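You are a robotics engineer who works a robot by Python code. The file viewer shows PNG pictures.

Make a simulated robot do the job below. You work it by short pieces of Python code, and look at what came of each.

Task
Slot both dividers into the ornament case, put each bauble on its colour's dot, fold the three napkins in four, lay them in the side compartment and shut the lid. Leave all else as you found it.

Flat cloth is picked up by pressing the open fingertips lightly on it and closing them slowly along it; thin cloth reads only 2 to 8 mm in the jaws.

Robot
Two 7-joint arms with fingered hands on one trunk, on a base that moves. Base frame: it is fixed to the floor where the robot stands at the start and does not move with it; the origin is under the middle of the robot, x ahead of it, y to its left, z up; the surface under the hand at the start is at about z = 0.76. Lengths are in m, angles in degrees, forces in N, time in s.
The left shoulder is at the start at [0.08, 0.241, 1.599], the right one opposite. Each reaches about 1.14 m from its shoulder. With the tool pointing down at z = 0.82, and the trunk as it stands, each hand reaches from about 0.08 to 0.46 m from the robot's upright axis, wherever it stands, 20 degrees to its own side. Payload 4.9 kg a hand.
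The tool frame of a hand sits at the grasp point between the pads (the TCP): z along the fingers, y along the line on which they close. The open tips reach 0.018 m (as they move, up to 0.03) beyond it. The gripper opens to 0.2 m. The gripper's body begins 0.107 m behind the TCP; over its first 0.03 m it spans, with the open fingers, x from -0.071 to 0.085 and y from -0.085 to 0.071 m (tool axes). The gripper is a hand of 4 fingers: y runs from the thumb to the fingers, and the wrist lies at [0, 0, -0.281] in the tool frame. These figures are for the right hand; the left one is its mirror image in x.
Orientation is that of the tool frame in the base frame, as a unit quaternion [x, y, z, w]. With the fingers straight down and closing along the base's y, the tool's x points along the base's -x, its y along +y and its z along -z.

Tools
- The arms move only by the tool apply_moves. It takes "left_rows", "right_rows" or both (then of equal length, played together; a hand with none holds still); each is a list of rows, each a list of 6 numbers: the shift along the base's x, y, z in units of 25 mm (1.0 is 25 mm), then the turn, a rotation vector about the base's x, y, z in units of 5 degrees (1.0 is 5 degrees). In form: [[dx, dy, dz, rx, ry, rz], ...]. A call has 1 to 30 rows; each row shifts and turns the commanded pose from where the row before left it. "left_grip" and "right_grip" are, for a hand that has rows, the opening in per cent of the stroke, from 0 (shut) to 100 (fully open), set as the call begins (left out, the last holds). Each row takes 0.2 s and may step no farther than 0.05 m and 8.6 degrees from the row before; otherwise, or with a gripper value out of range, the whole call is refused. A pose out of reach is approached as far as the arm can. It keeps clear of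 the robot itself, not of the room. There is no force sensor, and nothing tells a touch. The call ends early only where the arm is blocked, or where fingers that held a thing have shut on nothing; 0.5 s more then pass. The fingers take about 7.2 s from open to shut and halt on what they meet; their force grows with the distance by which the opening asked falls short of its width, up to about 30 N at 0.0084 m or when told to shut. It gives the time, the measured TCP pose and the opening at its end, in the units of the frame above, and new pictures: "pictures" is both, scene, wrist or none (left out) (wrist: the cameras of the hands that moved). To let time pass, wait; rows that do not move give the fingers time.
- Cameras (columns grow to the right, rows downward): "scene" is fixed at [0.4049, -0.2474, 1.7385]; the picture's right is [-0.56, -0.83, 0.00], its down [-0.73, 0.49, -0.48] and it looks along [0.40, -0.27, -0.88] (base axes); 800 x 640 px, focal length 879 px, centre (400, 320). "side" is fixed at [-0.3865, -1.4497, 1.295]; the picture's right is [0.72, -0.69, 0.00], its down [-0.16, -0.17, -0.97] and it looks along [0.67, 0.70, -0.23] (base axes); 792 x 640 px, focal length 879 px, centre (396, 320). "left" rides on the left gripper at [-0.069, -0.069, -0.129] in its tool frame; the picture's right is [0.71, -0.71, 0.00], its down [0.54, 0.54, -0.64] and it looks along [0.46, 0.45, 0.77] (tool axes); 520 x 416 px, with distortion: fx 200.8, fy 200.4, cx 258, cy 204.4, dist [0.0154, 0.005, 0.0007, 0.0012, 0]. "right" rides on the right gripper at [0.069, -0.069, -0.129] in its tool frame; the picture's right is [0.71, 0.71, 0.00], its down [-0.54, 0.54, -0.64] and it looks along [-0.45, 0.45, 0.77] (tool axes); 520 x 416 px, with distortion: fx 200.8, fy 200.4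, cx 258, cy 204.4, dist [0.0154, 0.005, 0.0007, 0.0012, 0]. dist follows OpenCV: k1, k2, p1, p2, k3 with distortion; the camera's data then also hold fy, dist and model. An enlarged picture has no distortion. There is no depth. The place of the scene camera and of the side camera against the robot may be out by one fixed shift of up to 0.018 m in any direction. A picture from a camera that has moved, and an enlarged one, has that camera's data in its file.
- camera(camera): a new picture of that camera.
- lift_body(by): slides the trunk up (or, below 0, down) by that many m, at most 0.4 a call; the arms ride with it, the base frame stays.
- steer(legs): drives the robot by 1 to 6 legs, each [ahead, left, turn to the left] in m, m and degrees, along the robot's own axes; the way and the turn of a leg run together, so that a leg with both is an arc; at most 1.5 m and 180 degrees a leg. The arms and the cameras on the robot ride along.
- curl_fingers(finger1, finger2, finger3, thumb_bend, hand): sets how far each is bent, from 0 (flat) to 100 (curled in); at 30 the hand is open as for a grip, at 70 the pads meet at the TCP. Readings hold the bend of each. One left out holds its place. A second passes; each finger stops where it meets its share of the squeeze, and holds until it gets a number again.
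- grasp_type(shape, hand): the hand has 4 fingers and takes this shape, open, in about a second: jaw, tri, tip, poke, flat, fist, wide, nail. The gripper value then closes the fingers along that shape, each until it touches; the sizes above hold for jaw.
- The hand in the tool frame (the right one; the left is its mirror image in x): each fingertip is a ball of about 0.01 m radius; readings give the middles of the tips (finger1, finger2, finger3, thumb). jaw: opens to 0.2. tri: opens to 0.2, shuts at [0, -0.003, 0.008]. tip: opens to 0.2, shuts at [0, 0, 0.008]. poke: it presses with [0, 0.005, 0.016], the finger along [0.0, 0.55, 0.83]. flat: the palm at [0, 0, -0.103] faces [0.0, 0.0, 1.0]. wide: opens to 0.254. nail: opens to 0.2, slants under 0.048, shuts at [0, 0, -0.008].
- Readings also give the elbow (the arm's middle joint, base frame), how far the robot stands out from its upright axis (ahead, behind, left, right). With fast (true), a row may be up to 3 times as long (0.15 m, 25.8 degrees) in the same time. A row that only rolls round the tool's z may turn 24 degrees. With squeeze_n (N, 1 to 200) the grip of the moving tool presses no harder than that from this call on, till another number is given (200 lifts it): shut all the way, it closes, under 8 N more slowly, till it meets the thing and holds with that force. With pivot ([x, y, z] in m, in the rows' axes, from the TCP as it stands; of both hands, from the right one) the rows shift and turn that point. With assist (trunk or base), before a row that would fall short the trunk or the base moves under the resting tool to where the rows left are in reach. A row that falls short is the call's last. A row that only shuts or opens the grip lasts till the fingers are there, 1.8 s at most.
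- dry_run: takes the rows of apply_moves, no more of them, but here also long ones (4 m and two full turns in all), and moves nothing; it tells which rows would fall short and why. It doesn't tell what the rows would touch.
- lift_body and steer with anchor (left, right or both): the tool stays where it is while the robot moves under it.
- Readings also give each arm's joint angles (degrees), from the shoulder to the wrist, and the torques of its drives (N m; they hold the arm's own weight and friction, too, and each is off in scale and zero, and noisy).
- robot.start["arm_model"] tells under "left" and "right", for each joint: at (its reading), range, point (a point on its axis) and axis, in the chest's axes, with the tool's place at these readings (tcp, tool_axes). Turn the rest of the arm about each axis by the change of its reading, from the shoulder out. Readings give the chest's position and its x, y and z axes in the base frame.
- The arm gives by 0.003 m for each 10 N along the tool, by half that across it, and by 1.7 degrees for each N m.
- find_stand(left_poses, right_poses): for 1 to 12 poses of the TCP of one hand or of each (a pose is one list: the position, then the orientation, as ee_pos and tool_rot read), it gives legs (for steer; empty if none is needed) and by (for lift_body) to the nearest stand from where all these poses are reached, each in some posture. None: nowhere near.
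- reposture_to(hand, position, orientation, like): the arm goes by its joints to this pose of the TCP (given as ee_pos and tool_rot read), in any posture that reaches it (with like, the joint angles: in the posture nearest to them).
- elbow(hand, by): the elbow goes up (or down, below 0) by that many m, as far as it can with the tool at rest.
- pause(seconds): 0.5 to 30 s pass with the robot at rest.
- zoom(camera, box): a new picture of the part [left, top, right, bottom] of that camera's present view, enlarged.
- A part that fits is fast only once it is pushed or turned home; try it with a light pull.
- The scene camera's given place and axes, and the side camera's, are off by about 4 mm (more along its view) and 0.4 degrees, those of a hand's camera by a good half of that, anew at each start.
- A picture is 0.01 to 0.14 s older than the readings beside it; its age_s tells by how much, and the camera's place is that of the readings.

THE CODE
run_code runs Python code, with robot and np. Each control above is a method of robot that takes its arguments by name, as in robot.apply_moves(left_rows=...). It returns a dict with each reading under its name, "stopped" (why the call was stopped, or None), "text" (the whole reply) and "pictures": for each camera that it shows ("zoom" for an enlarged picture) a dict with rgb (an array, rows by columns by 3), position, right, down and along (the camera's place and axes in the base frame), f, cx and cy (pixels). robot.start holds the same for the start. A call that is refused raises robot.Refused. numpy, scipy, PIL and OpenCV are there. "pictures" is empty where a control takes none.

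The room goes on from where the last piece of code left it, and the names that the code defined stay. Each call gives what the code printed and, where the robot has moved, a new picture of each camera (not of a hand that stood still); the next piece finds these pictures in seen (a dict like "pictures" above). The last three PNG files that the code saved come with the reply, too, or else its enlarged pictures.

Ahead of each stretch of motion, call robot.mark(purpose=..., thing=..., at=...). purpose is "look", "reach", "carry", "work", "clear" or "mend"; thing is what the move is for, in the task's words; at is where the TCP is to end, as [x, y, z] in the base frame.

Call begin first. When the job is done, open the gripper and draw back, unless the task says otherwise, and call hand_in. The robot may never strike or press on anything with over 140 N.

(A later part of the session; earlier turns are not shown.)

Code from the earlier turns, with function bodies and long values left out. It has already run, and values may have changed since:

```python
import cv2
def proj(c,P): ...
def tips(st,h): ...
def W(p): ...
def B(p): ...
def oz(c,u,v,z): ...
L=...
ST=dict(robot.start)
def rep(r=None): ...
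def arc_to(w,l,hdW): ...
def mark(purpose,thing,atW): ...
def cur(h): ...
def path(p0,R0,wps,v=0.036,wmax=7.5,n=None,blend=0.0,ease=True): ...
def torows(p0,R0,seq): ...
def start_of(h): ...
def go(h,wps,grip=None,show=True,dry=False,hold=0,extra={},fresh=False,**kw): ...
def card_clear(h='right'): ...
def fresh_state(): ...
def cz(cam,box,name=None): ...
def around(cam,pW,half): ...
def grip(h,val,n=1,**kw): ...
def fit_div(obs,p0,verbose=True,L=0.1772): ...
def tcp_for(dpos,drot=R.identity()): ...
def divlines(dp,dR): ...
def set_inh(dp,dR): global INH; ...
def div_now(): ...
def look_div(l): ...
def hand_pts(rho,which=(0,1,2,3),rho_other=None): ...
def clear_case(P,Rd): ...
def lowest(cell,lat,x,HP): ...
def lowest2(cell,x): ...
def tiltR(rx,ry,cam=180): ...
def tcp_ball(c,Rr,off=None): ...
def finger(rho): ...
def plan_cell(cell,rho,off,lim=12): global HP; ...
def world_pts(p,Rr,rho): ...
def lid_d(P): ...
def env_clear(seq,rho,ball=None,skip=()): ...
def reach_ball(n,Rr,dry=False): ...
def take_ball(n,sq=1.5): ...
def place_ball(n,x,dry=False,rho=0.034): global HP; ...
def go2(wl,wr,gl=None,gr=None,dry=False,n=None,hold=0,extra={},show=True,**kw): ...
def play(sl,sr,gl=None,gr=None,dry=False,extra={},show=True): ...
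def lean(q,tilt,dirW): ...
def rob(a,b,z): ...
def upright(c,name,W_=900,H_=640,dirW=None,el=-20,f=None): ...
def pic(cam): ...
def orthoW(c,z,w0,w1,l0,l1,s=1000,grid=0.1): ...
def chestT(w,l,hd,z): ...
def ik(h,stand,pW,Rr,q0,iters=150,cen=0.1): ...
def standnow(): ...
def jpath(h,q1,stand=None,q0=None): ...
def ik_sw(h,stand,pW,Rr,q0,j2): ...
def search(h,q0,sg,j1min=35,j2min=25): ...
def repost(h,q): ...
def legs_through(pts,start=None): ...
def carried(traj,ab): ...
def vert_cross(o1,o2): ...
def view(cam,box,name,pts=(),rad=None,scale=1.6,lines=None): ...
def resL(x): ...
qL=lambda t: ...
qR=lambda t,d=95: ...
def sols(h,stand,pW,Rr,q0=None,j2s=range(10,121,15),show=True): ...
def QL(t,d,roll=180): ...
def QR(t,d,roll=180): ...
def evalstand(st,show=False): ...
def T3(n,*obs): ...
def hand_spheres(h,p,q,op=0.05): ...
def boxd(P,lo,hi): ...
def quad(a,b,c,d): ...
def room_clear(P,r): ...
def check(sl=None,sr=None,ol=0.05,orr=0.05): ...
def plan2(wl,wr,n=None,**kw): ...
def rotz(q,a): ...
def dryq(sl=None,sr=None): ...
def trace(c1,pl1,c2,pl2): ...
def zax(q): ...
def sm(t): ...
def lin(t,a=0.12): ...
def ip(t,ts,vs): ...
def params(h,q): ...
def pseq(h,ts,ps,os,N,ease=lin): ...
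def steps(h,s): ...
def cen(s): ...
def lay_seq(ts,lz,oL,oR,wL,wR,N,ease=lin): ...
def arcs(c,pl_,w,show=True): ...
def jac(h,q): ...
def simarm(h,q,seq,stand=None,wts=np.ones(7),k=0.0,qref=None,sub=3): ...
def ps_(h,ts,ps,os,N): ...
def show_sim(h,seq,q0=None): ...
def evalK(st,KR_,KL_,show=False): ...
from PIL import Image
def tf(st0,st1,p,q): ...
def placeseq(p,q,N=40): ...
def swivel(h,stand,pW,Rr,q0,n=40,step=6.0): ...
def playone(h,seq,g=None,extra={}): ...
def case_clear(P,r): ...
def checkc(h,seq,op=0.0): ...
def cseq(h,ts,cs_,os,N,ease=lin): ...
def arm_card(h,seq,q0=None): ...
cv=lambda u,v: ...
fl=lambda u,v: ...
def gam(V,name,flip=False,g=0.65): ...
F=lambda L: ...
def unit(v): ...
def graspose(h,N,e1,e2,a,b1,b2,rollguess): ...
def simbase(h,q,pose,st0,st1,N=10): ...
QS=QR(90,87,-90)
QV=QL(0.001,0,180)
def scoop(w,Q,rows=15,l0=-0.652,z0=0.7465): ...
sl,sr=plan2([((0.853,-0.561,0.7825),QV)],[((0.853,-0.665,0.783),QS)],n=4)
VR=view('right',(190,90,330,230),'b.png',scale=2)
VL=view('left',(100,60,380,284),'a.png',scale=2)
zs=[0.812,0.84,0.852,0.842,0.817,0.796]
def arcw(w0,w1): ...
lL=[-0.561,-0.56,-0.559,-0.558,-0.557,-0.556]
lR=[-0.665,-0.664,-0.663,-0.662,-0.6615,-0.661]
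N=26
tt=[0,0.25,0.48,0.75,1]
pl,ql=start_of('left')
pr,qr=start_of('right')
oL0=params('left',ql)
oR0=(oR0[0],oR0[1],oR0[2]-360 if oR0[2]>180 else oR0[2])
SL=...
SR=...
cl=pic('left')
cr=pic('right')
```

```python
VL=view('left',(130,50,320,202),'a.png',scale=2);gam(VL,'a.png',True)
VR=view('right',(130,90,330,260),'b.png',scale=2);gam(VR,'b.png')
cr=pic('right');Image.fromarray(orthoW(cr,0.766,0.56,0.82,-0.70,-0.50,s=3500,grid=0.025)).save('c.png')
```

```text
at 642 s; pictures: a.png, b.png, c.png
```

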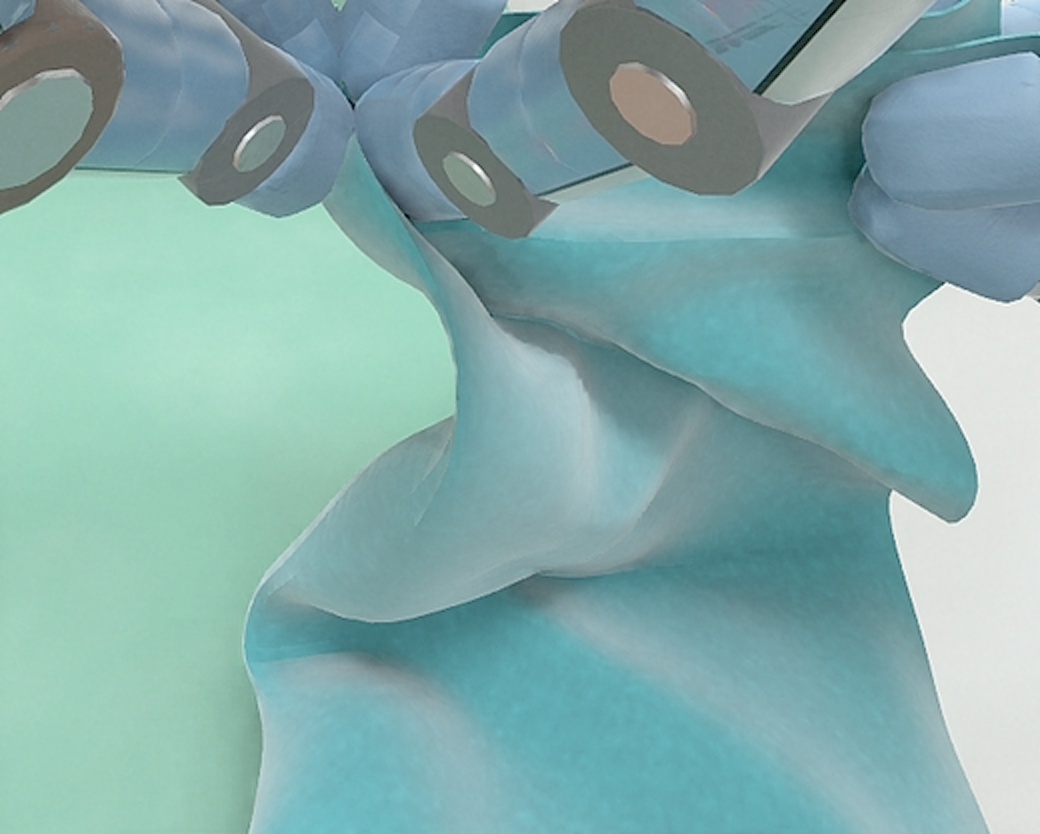

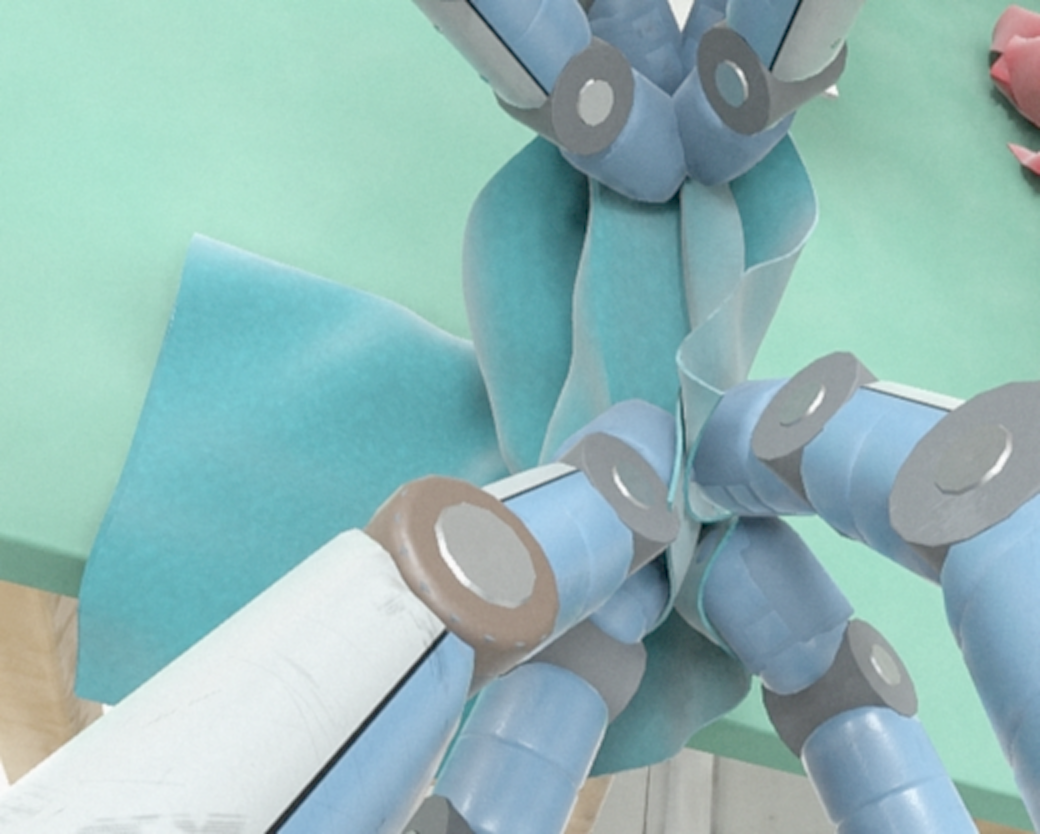

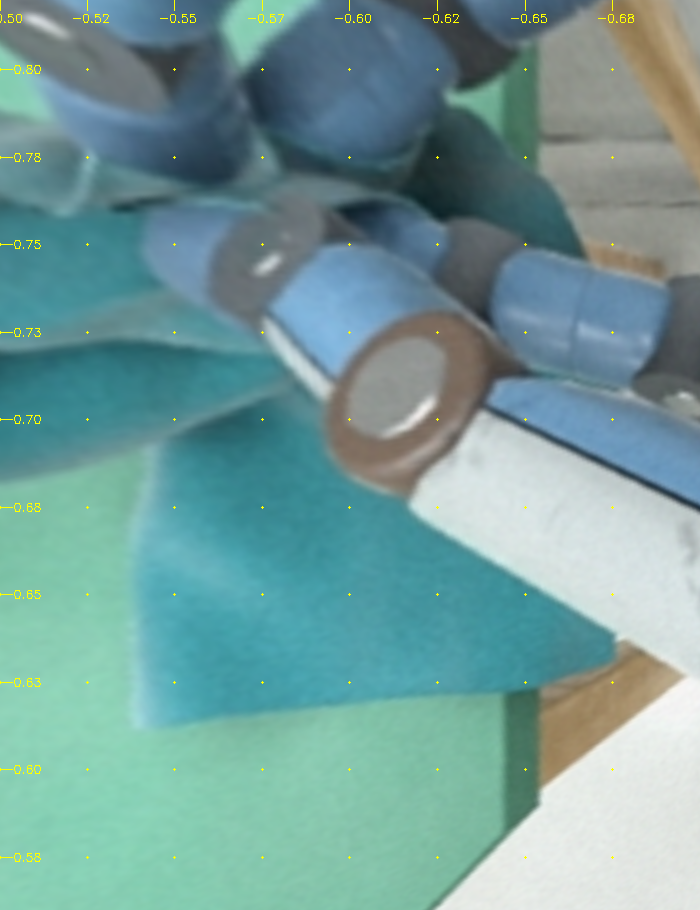

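```python
tt=[0,0.5,1]
pl,ql=start_of('left');pr,qr=start_of('right');oL0=params('left',ql);oR0=params('right',qr)
SL=pseq('left',tt,[pl,(0.662,-0.552,0.847),(0.642,-0.55,0.798)],[oL0,(39,0,180),(45,0,180)],11)
SR=pseq('right',tt,[pr,(0.679,-0.658,0.837),(0.658,-0.656,0.796)],[oR0,(68,87,55),(65,87,78)],11)
print(steps('left',SL),steps('right',SR));check(SL,SR,0.0,0.0)
r=play(SL+[SL[-1]]*2,SR+[SR[-1]]*2)
VL=view('left',(100,40,380,264),'a.png',scale=2);gam(VL,'a.png',True)
VR=view('right',(130,60,390,268),'b.png',scale=2);gam(VR,'b.png')
```

```text
(np.float64(0.012), np.float64(1.9)) (np.float64(0.011), np.float64(6.5))
clear: {'Ltable': (0.016, 10), 'Rtable': (0.016, 10), 'LR': (0.051, 9)}
ok t 645.0 chest 1.3924
  left tcp [ 0.6417 -0.5496  0.7982] err mm [-0.3  0.4  0.2] rot 0.2 grip 0.0 elbow [ 0.111 -0.345  1.139] q [65.2, 58.7, -126.8, 112.6, 6.1, -42.3, 13.7]
  right tcp [ 0.6576 -0.656   0.7957] err mm [-0.4  0.  -0.3] rot 0.3 grip 0.0 elbow [ 0.304 -1.148  0.944] q [-1.7, -8.2, -5.0, 99.8, 58.2, -57.3, -13.6]
at 646 s; pictures: scene, right, left, side, a.png, b.png
```

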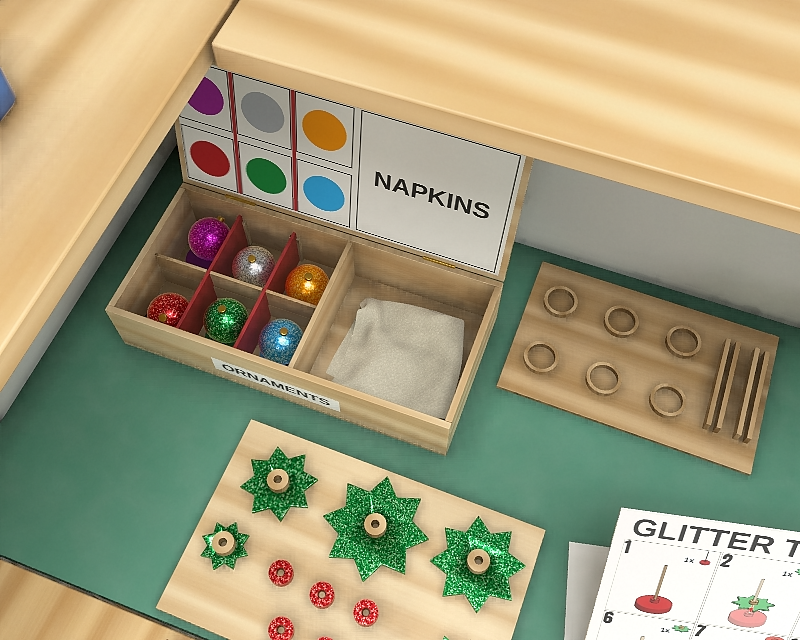

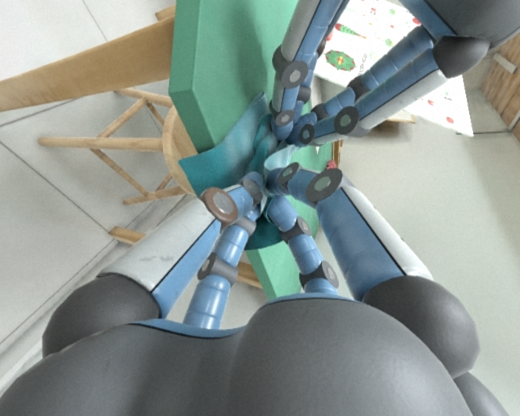

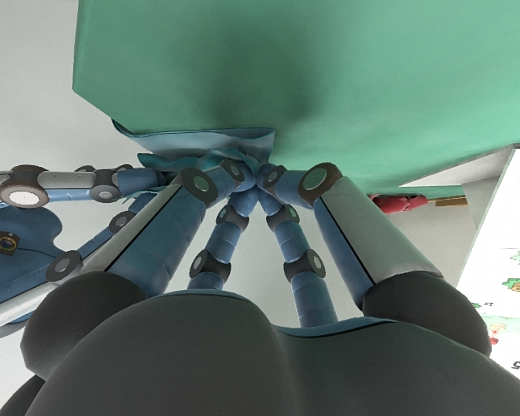

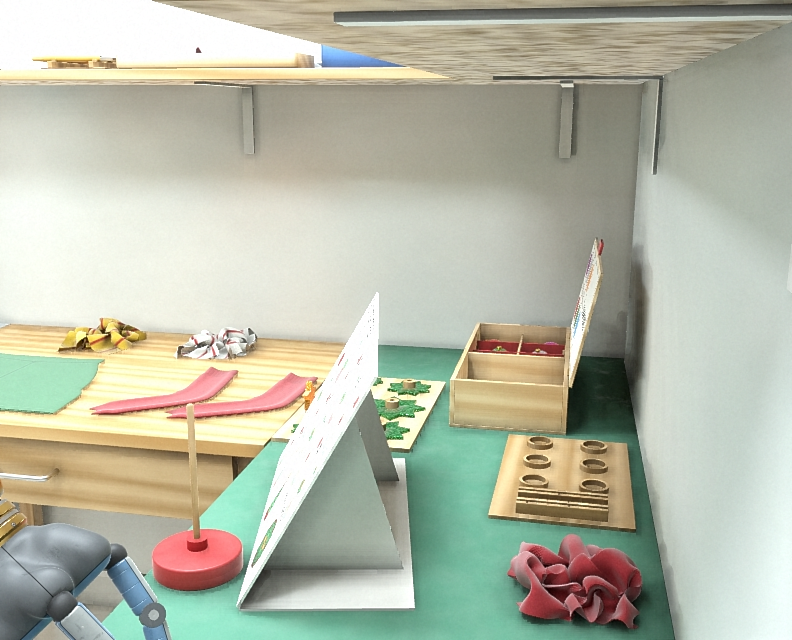

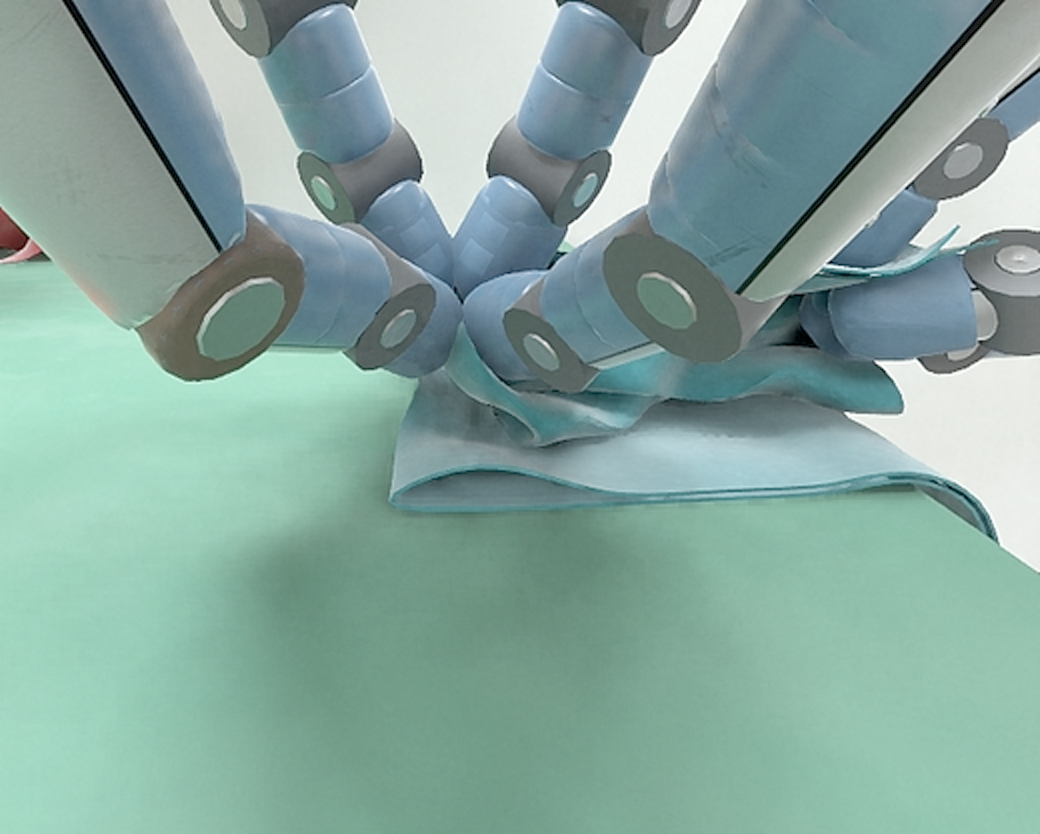

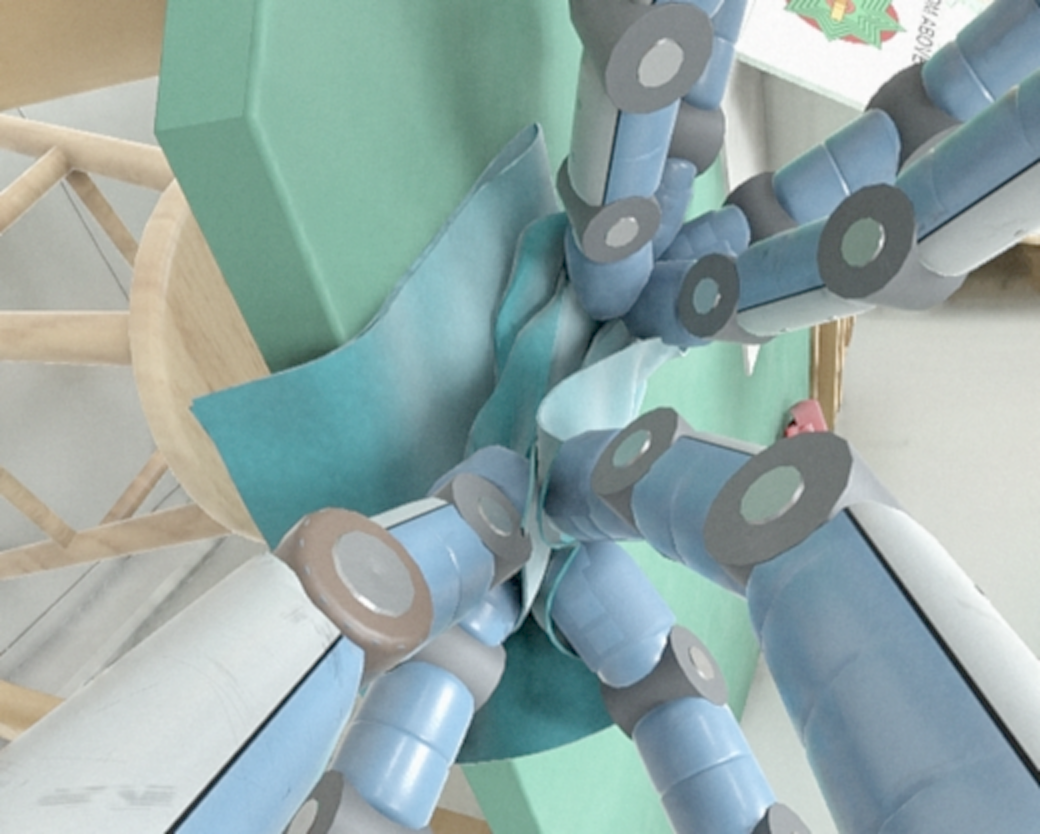

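```python
mark('clear','blue napkin',(0.60,-0.55,0.87))
sl=cseq('left',[0,0.35,0.65,1],[(0.645,-0.549,0.797),(0.628,-0.549,0.82),(0.61,-0.555,0.86)],[(45,0,180),(42,0,180),(30,0,180)],11)
check(sl,None,0.035,0.0)
r=playone('left',sl+[sl[-1]]*2,g=17)
VL=view('left',(100,40,380,264),'a.png',scale=2);gam(VL,'a.png',True)
VR=view('right',(130,60,390,268),'b.png',scale=2);gam(VR,'b.png')
```

```text
clear: {'Ltable': (0.008, 0), 'Rtable': (0.016, 10), 'LR': (0.047, 0)}
ok t 649.8 left tcp [ 0.6067 -0.5543  0.8672] err mm [0.7 0.7 0.3] grip 0.0335 elbow [ 0.166 -0.298  1.24 ] q [57.5, 72.9, -121.2, 122.5, 31.9, -56.0, 12.4] chest 1.3924
at 650 s; pictures: scene, left, side, a.png, b.png
```

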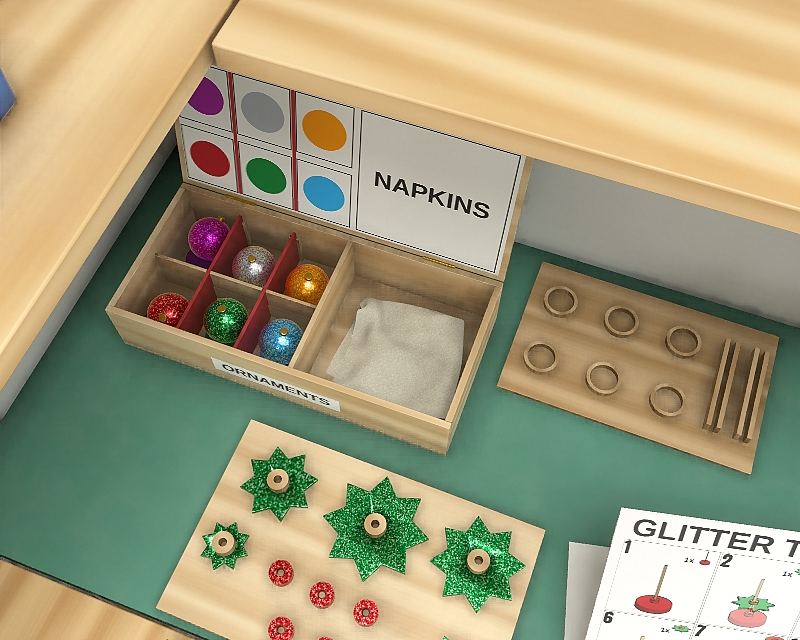

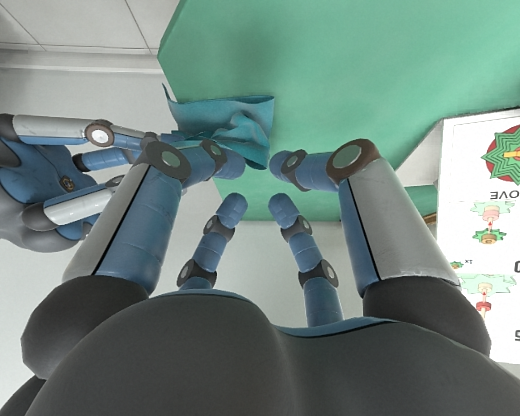

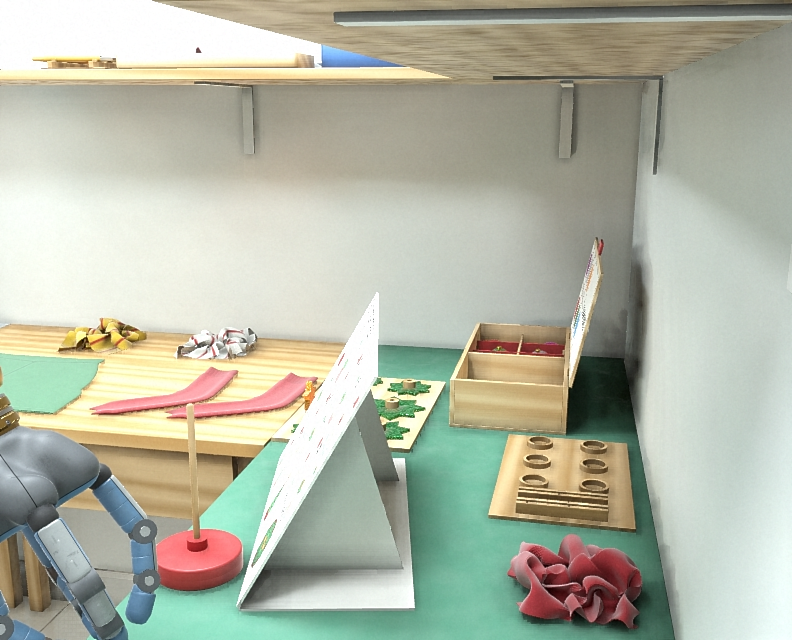

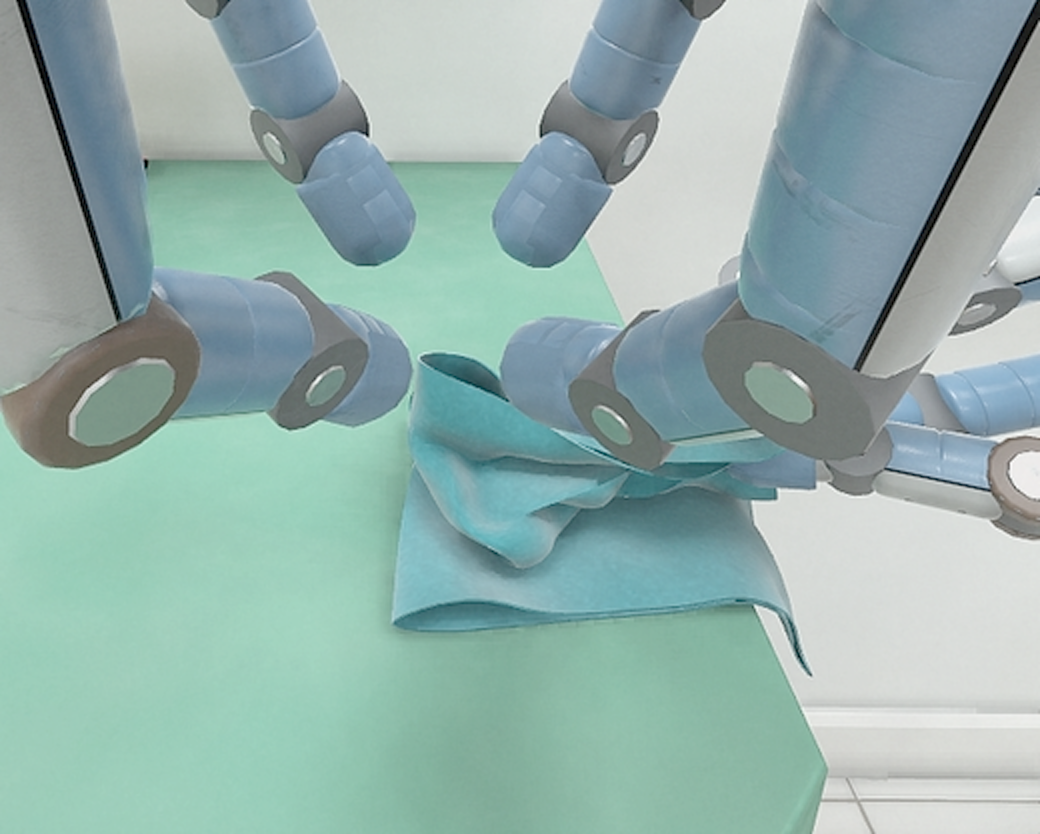

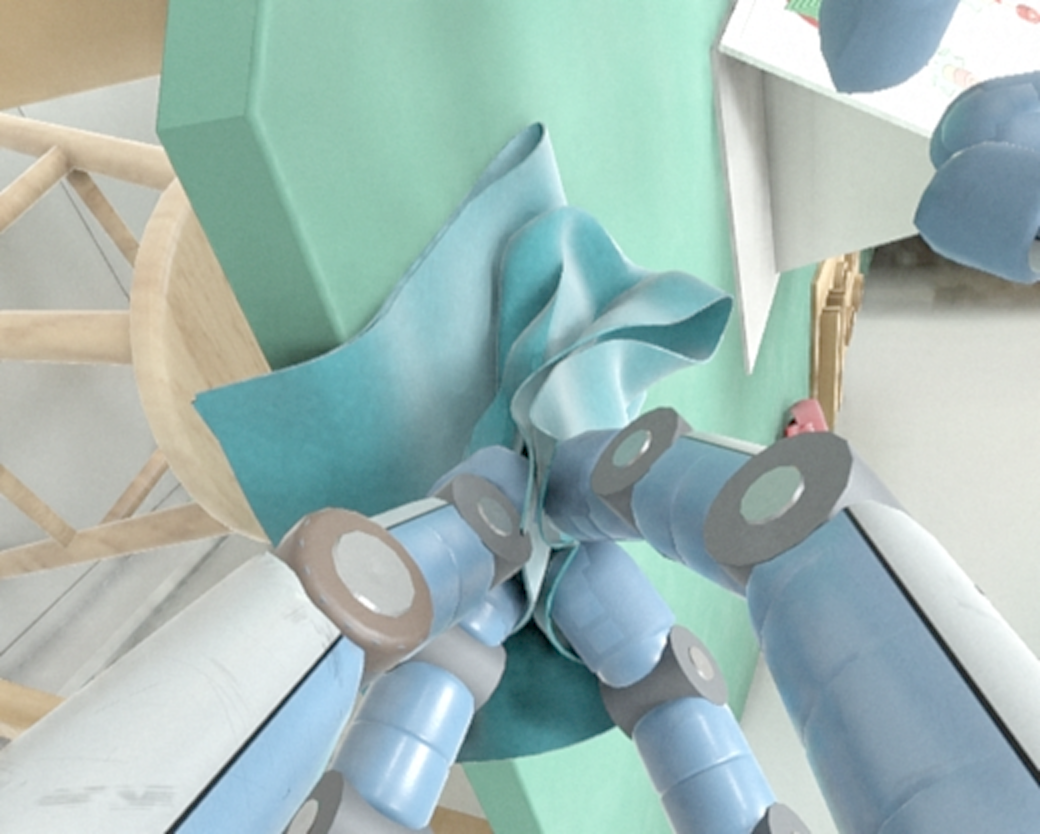

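```python
F=lambda L:[(1039-u,833-v) for u,v in L]
Ct=T3('corner top',(VL,*F([(419,356)])[0]),(VR,731,298))
e1=trace(VR,[(690,275),(640,280),(590,330),(545,365),(515,400)],VL,F([(419,356),(450,378),(490,392),(550,430),(600,455),(650,472),(700,478)]))
e2=trace(VR,[(712,358),(660,345),(610,340)],VL,F([(419,356),(445,352),(480,362),(500,385)]))
e3=trace(VL,F([(414,400),(413,440),(420,470),(450,520),(520,567)]),VR,[(731,298),(700,280),(650,270),(625,255),(595,222),(565,208),(520,232),(500,270),(497,380)])
print(oz(VL,*F([(393,627)])[0],0.764),oz(VL,*F([(750,603)])[0],0.764),oz(VR,540,124,0.766))
```

```text
corner top [ 0.6631 -0.5451  0.8138] [0.1 0.1] d from L 0.078 R 0.113
(690, 275) [ 0.6448 -0.5693  0.8104] 0.1
(640, 280) [ 0.6379 -0.5855  0.8035] 0.0
(590, 330) [ 0.6449 -0.5958  0.7934] 0.0
(545, 365) [ 0.6463 -0.6092  0.7868] 0.0
(515, 400) [ 0.6517 -0.6159  0.7807] 0.0
(712, 358) [ 0.6767 -0.5531  0.8087] 1.0
(660, 345) [ 0.6639 -0.5704  0.8019] 1.2
(610, 340) [ 0.6648 -0.5713  0.7939] 7.5
(625, 433) [ 0.6573 -0.5438  0.8018] 0.0
(626, 393) [ 0.654  -0.5435  0.7899] 0.1
(619, 363) [ 0.6474 -0.5459  0.7839] 0.0
(589, 313) [ 0.6754 -0.5552  0.7411] 0.1
(519, 266) [ 0.6282 -0.5747  0.7681] 1.6
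[ 0.6095 -0.5402  0.764 ] [ 0.618  -0.6369  0.764 ] [ 0.6132 -0.5443  0.766 ]
at 650 s; pictures: none, as the robot has not moved
```

```python
mark('mend','blue napkin',(0.655,-0.555,0.806))
sl=cseq('left',[0,0.6,1],[(0.647,-0.554,0.842),(0.656,-0.554,0.798)],[(14,0,180),(10,0,180)],8)
check(sl,None,0.064,0.0);show_sim('left',sl)
r=playone('left',sl,g=32)
VL=view('left',(140,70,380,262),'a.png',scale=2);gam(VL,'a.png',True)
VR=view('right',(180,40,380,200),'b.png',scale=2);gam(VR,'b.png')
```

```text
clear: {'Ltable': (0.022, 7), 'Rtable': (0.016, 0), 'LR': (0.044, 7)}
left end [  39.   75. -117.  100.   61.  -60.   -0.] elbow [ 0.3  -0.34  1.26] min margin [ 52.  47.  27.  27. 103.  54. 161.] J2 range 74.0 77.0
ok t 651.8 left tcp [ 0.6555 -0.5544  0.8056] err mm [ 0.9 -0.4 -0.3] grip 0.063 elbow [ 0.299 -0.336  1.258] q [39.0, 75.1, -117.3, 100.8, 60.7, -60.1, 0.2] chest 1.3917
at 652 s; pictures: scene, left, side, a.png, b.png
```

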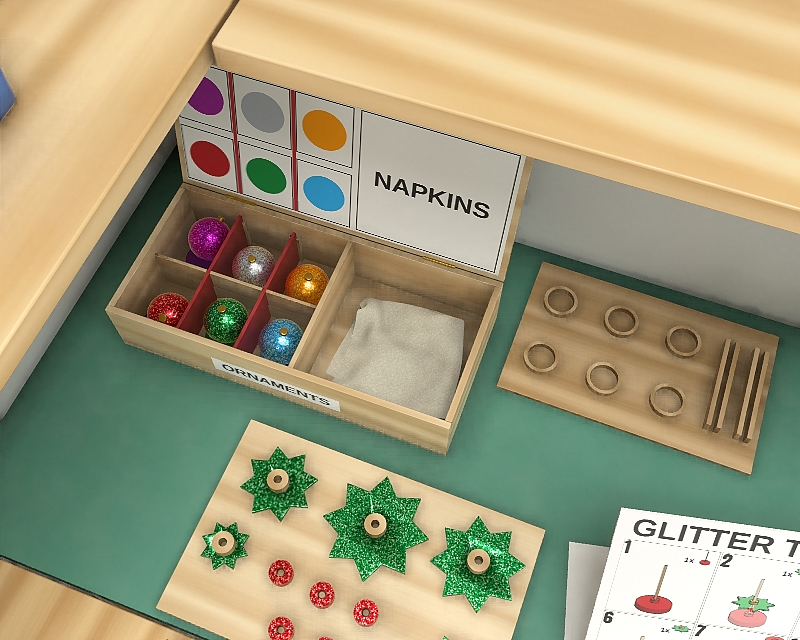

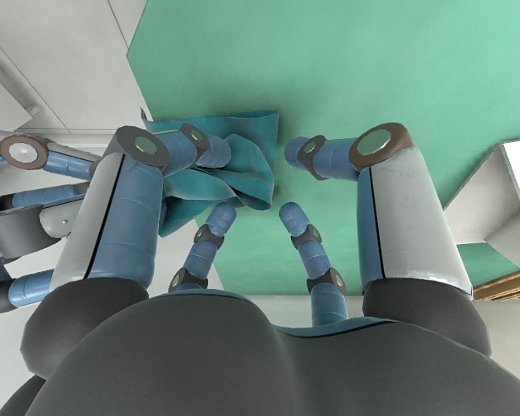

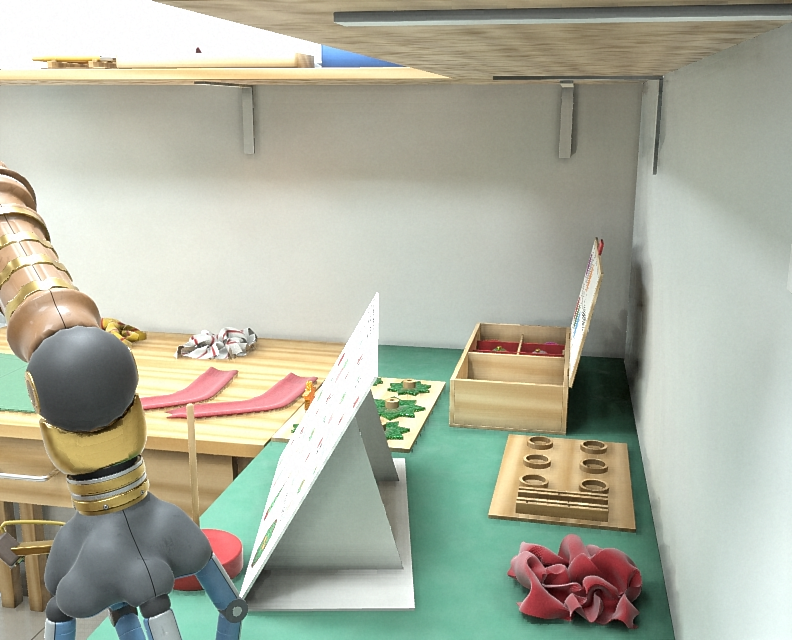

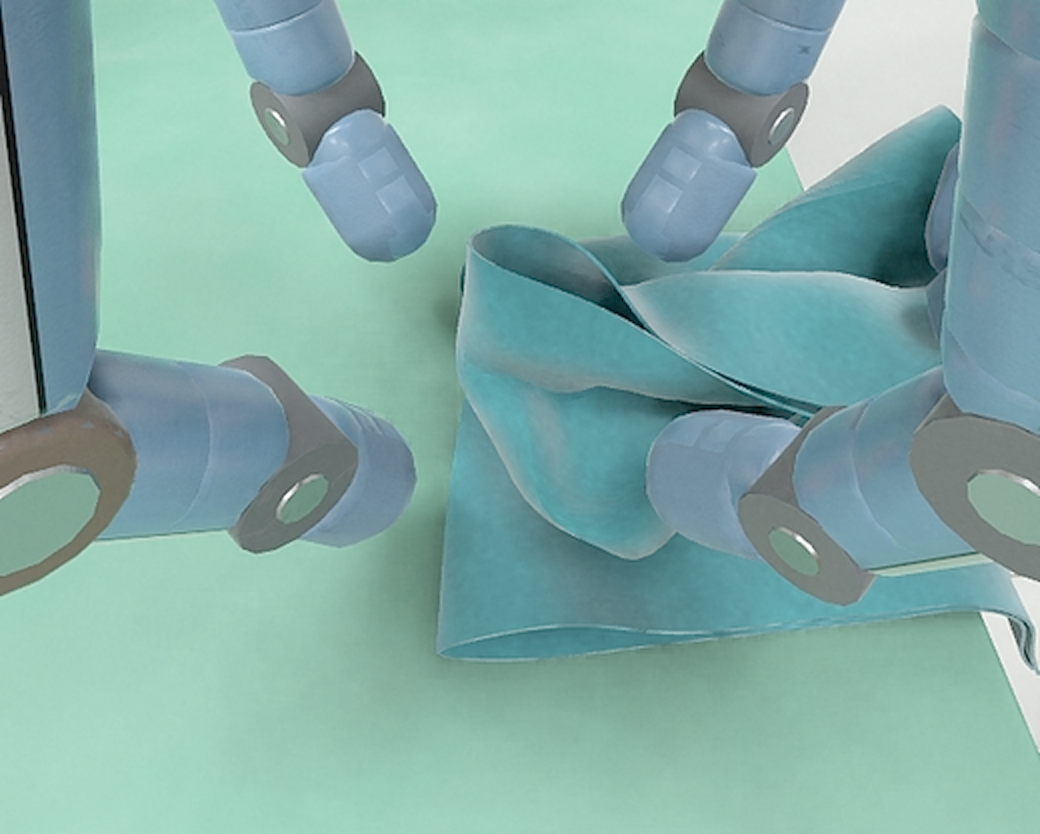

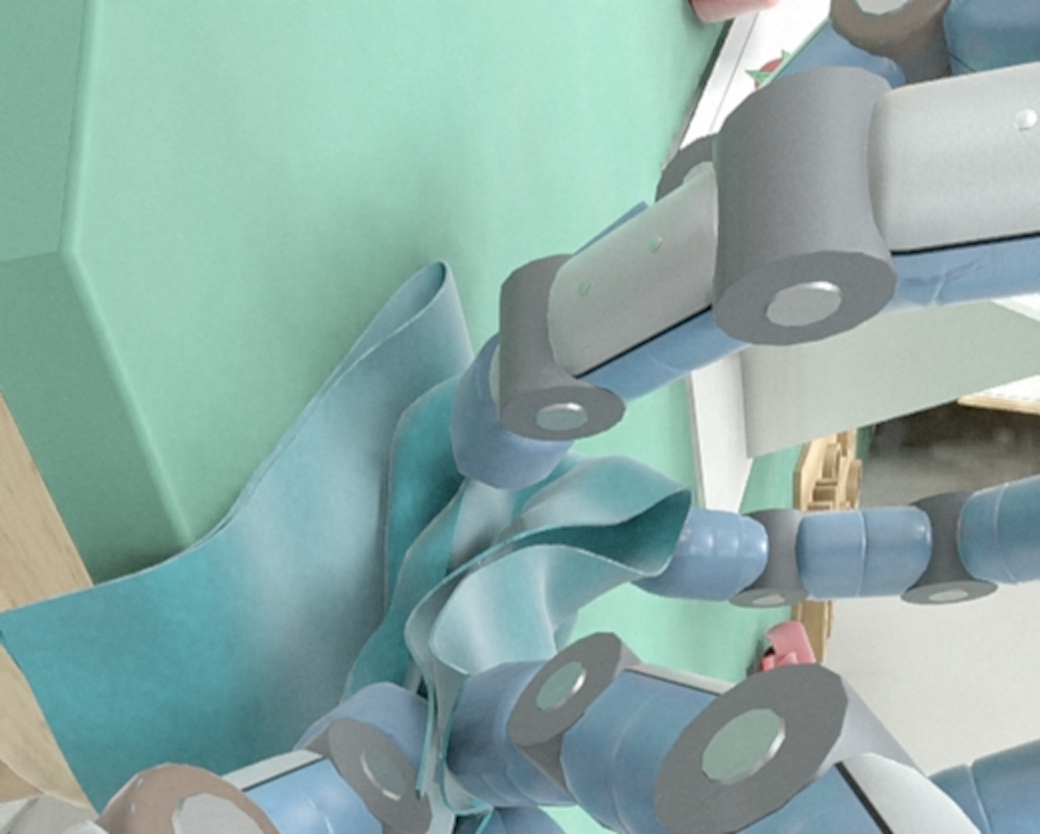

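```python
import inspect
rep()
```

```text
t 651.8 base W [ 0.138 -0.964] hd 27.9 chest z 1.3917
left tcp [ 0.6555 -0.5544  0.8056] grip 0.063 elbow [ 0.299 -0.336  1.258] q [39.0, 75.1, -117.3, 100.8, 60.7, -60.1, 0.2]
right tcp [ 0.6578 -0.6568  0.7961] grip 0.0 elbow [ 0.303 -1.149  0.943] q [-1.7, -8.3, -5.0, 100.2, 58.1, -57.4, -13.4]
at 652 s; pictures: none, as the robot has not moved
```

```python
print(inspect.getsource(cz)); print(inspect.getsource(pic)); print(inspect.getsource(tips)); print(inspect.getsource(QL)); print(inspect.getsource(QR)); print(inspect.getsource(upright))
s=pic('side');print(proj(s,B(np.array([0.64,-0.59,0.79]))))
u=proj(s,B(np.array([0.64,-0.59,0.79]))).ravel()
V=view('side',[int(u[0]-90),int(u[1]-80),int(u[0]+90),int(u[1]+64)],'a.png',scale=1.3);gam(V,'a.png')
L=pic('left');Image.fromarray(cv2.resize(L['rgb'],None,fx=2,fy=2,interpolation=cv2.INTER_CUBIC)).save('b.png')
R_=pic('right');Image.fromarray(cv2.resize(R_['rgb'],None,fx=2,fy=2,interpolation=cv2.INTER_CUBIC)).save('c.png')
print(tips(ST,'left'))
```

```text
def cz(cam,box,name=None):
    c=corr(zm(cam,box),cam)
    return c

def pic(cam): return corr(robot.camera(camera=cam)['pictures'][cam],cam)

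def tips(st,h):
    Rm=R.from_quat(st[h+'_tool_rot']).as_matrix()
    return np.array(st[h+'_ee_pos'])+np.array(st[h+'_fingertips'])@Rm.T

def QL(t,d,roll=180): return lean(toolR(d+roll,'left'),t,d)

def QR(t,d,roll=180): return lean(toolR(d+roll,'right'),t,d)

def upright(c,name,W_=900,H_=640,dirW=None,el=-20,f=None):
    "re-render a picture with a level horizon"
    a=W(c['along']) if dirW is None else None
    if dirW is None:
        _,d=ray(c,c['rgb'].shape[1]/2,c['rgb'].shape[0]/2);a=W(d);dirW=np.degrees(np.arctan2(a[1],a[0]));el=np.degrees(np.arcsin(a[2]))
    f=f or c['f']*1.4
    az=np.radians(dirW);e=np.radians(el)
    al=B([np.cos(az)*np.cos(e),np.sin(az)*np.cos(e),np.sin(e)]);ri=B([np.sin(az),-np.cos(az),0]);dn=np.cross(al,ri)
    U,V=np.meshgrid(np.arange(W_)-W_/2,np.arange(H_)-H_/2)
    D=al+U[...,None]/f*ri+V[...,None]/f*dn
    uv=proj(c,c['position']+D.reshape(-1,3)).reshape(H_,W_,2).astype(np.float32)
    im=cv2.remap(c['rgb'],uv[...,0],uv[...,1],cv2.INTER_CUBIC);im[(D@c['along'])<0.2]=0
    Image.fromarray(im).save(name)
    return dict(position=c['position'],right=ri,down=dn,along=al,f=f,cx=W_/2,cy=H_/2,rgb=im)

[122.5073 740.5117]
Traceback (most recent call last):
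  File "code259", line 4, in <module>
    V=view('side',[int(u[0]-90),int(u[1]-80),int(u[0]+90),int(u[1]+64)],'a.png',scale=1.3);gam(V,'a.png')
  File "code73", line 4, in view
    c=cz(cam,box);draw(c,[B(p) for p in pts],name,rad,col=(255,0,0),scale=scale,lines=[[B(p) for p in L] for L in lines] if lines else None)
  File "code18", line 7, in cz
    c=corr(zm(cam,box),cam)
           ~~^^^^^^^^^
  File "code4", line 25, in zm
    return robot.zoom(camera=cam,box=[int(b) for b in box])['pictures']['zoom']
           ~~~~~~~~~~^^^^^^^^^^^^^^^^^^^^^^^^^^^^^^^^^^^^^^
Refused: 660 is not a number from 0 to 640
at 652 s; pictures: none, as the robot has not moved
```

```python
s=pic('scene');print(proj(s,B(np.array([0.64,-0.59,0.79]))))
L=pic('left');Image.fromarray(cv2.resize(L['rgb'],None,fx=2,fy=2,interpolation=cv2.INTER_CUBIC)).save('b.png')
R_=pic('right');Image.fromarray(cv2.resize(R_['rgb'],None,fx=2,fy=2,interpolation=cv2.INTER_CUBIC)).save('c.png')
Image.fromarray(s['rgb']).save('a.png')
print(W(tips(ST,'left')))
```

```text
[1296.6911  913.3882]
[[ 0.6278 -0.5837  0.7926]
 [ 0.6862 -0.5833  0.8032]
 [ 0.6859 -0.5246  0.8026]
 [ 0.6286 -0.5257  0.7926]]
at 652 s; pictures: b.png, c.png, a.png
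```

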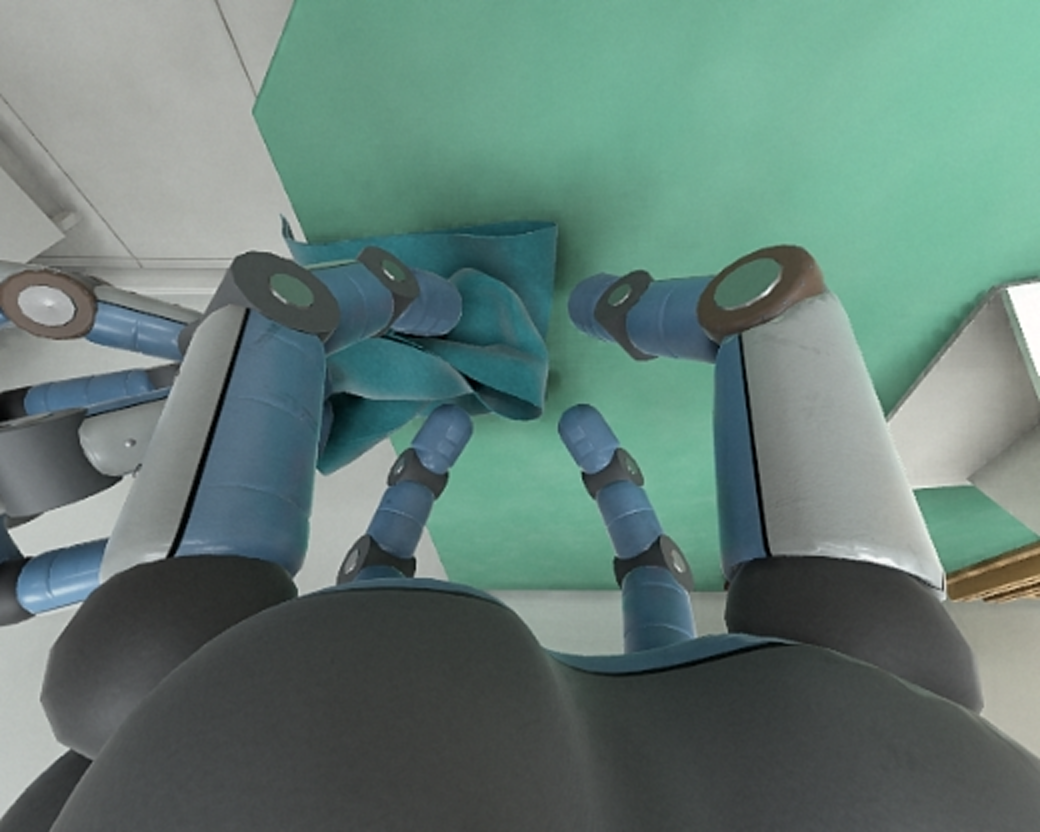

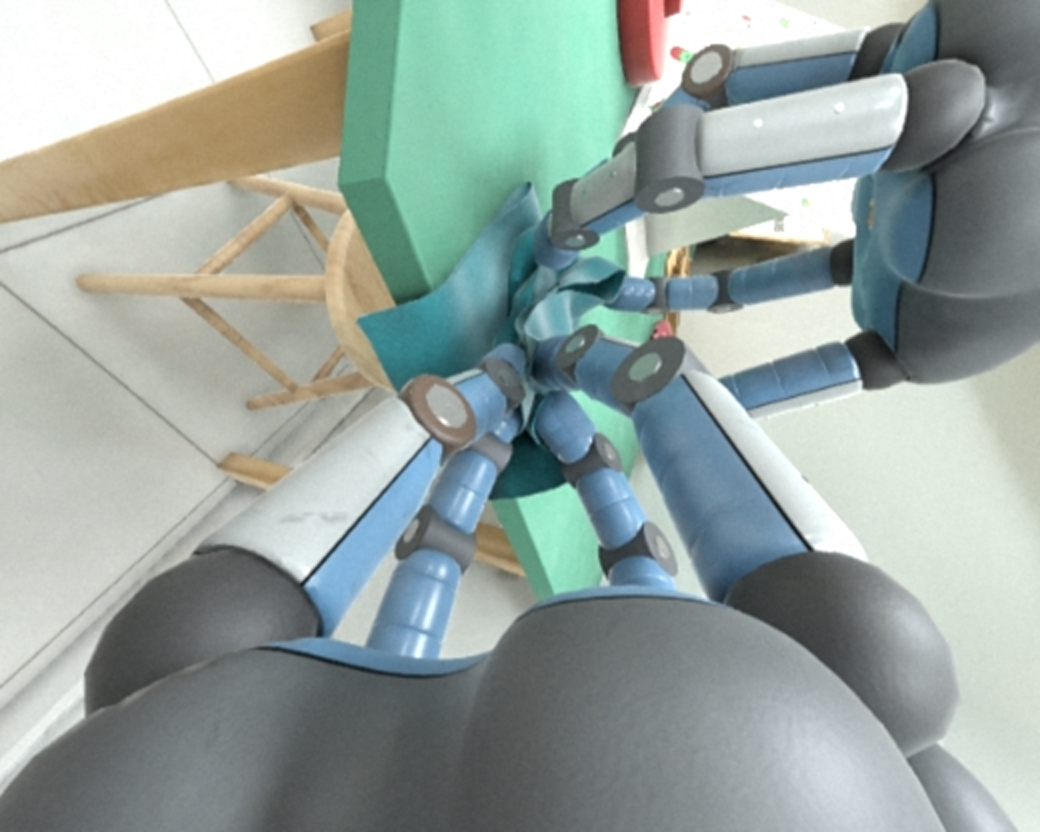

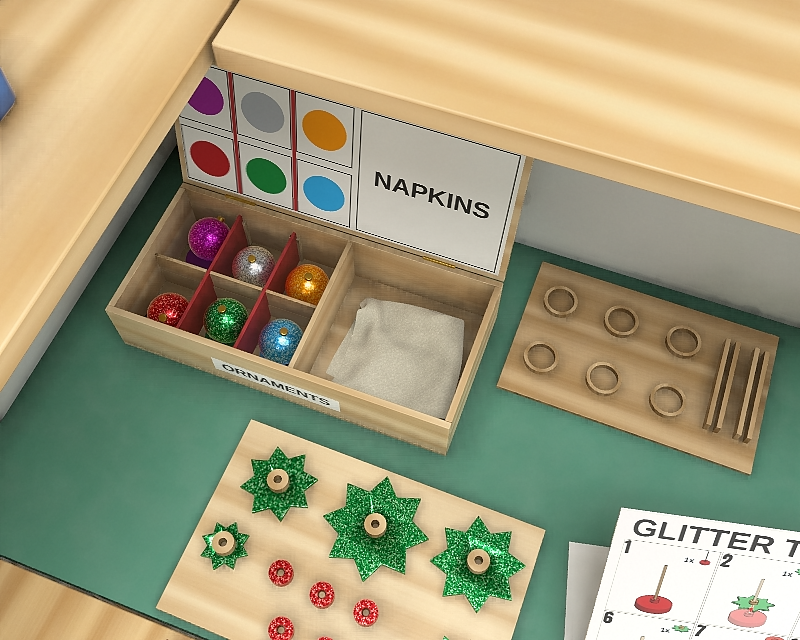

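```python
mark('mend','blue napkin',(0.6555,-0.5544,0.8056))
grip('left',0,n=8,squeeze_n=12)
print(W(tips(ST,'left')))
L=pic('left');Image.fromarray(cv2.resize(L['rgb'],None,fx=2,fy=2,interpolation=cv2.INTER_CUBIC)).save('b.png')
R_=pic('right');Image.fromarray(cv2.resize(R_['rgb'],None,fx=2,fy=2,interpolation=cv2.INTER_CUBIC)).save('c.png')
```

```text
None t 655.9 tcp [ 0.6554 -0.5543  0.8058] grip 0.0 [69.0, 68.0, 67.0, 70.0] [[-0.0108, -0.0031, 0.01], [-0.0002, 0.0132, 0.0101], [0.011, 0.0024, 0.0121], [-0.0002, -0.0116, 0.0099]]
[[ 0.6475 -0.5598  0.7942]
 [ 0.6662 -0.5638  0.7974]
 [ 0.6669 -0.5483  0.7955]
 [ 0.6489 -0.5462  0.7946]]
at 656 s; pictures: scene, left, side, b.png, c.png
```

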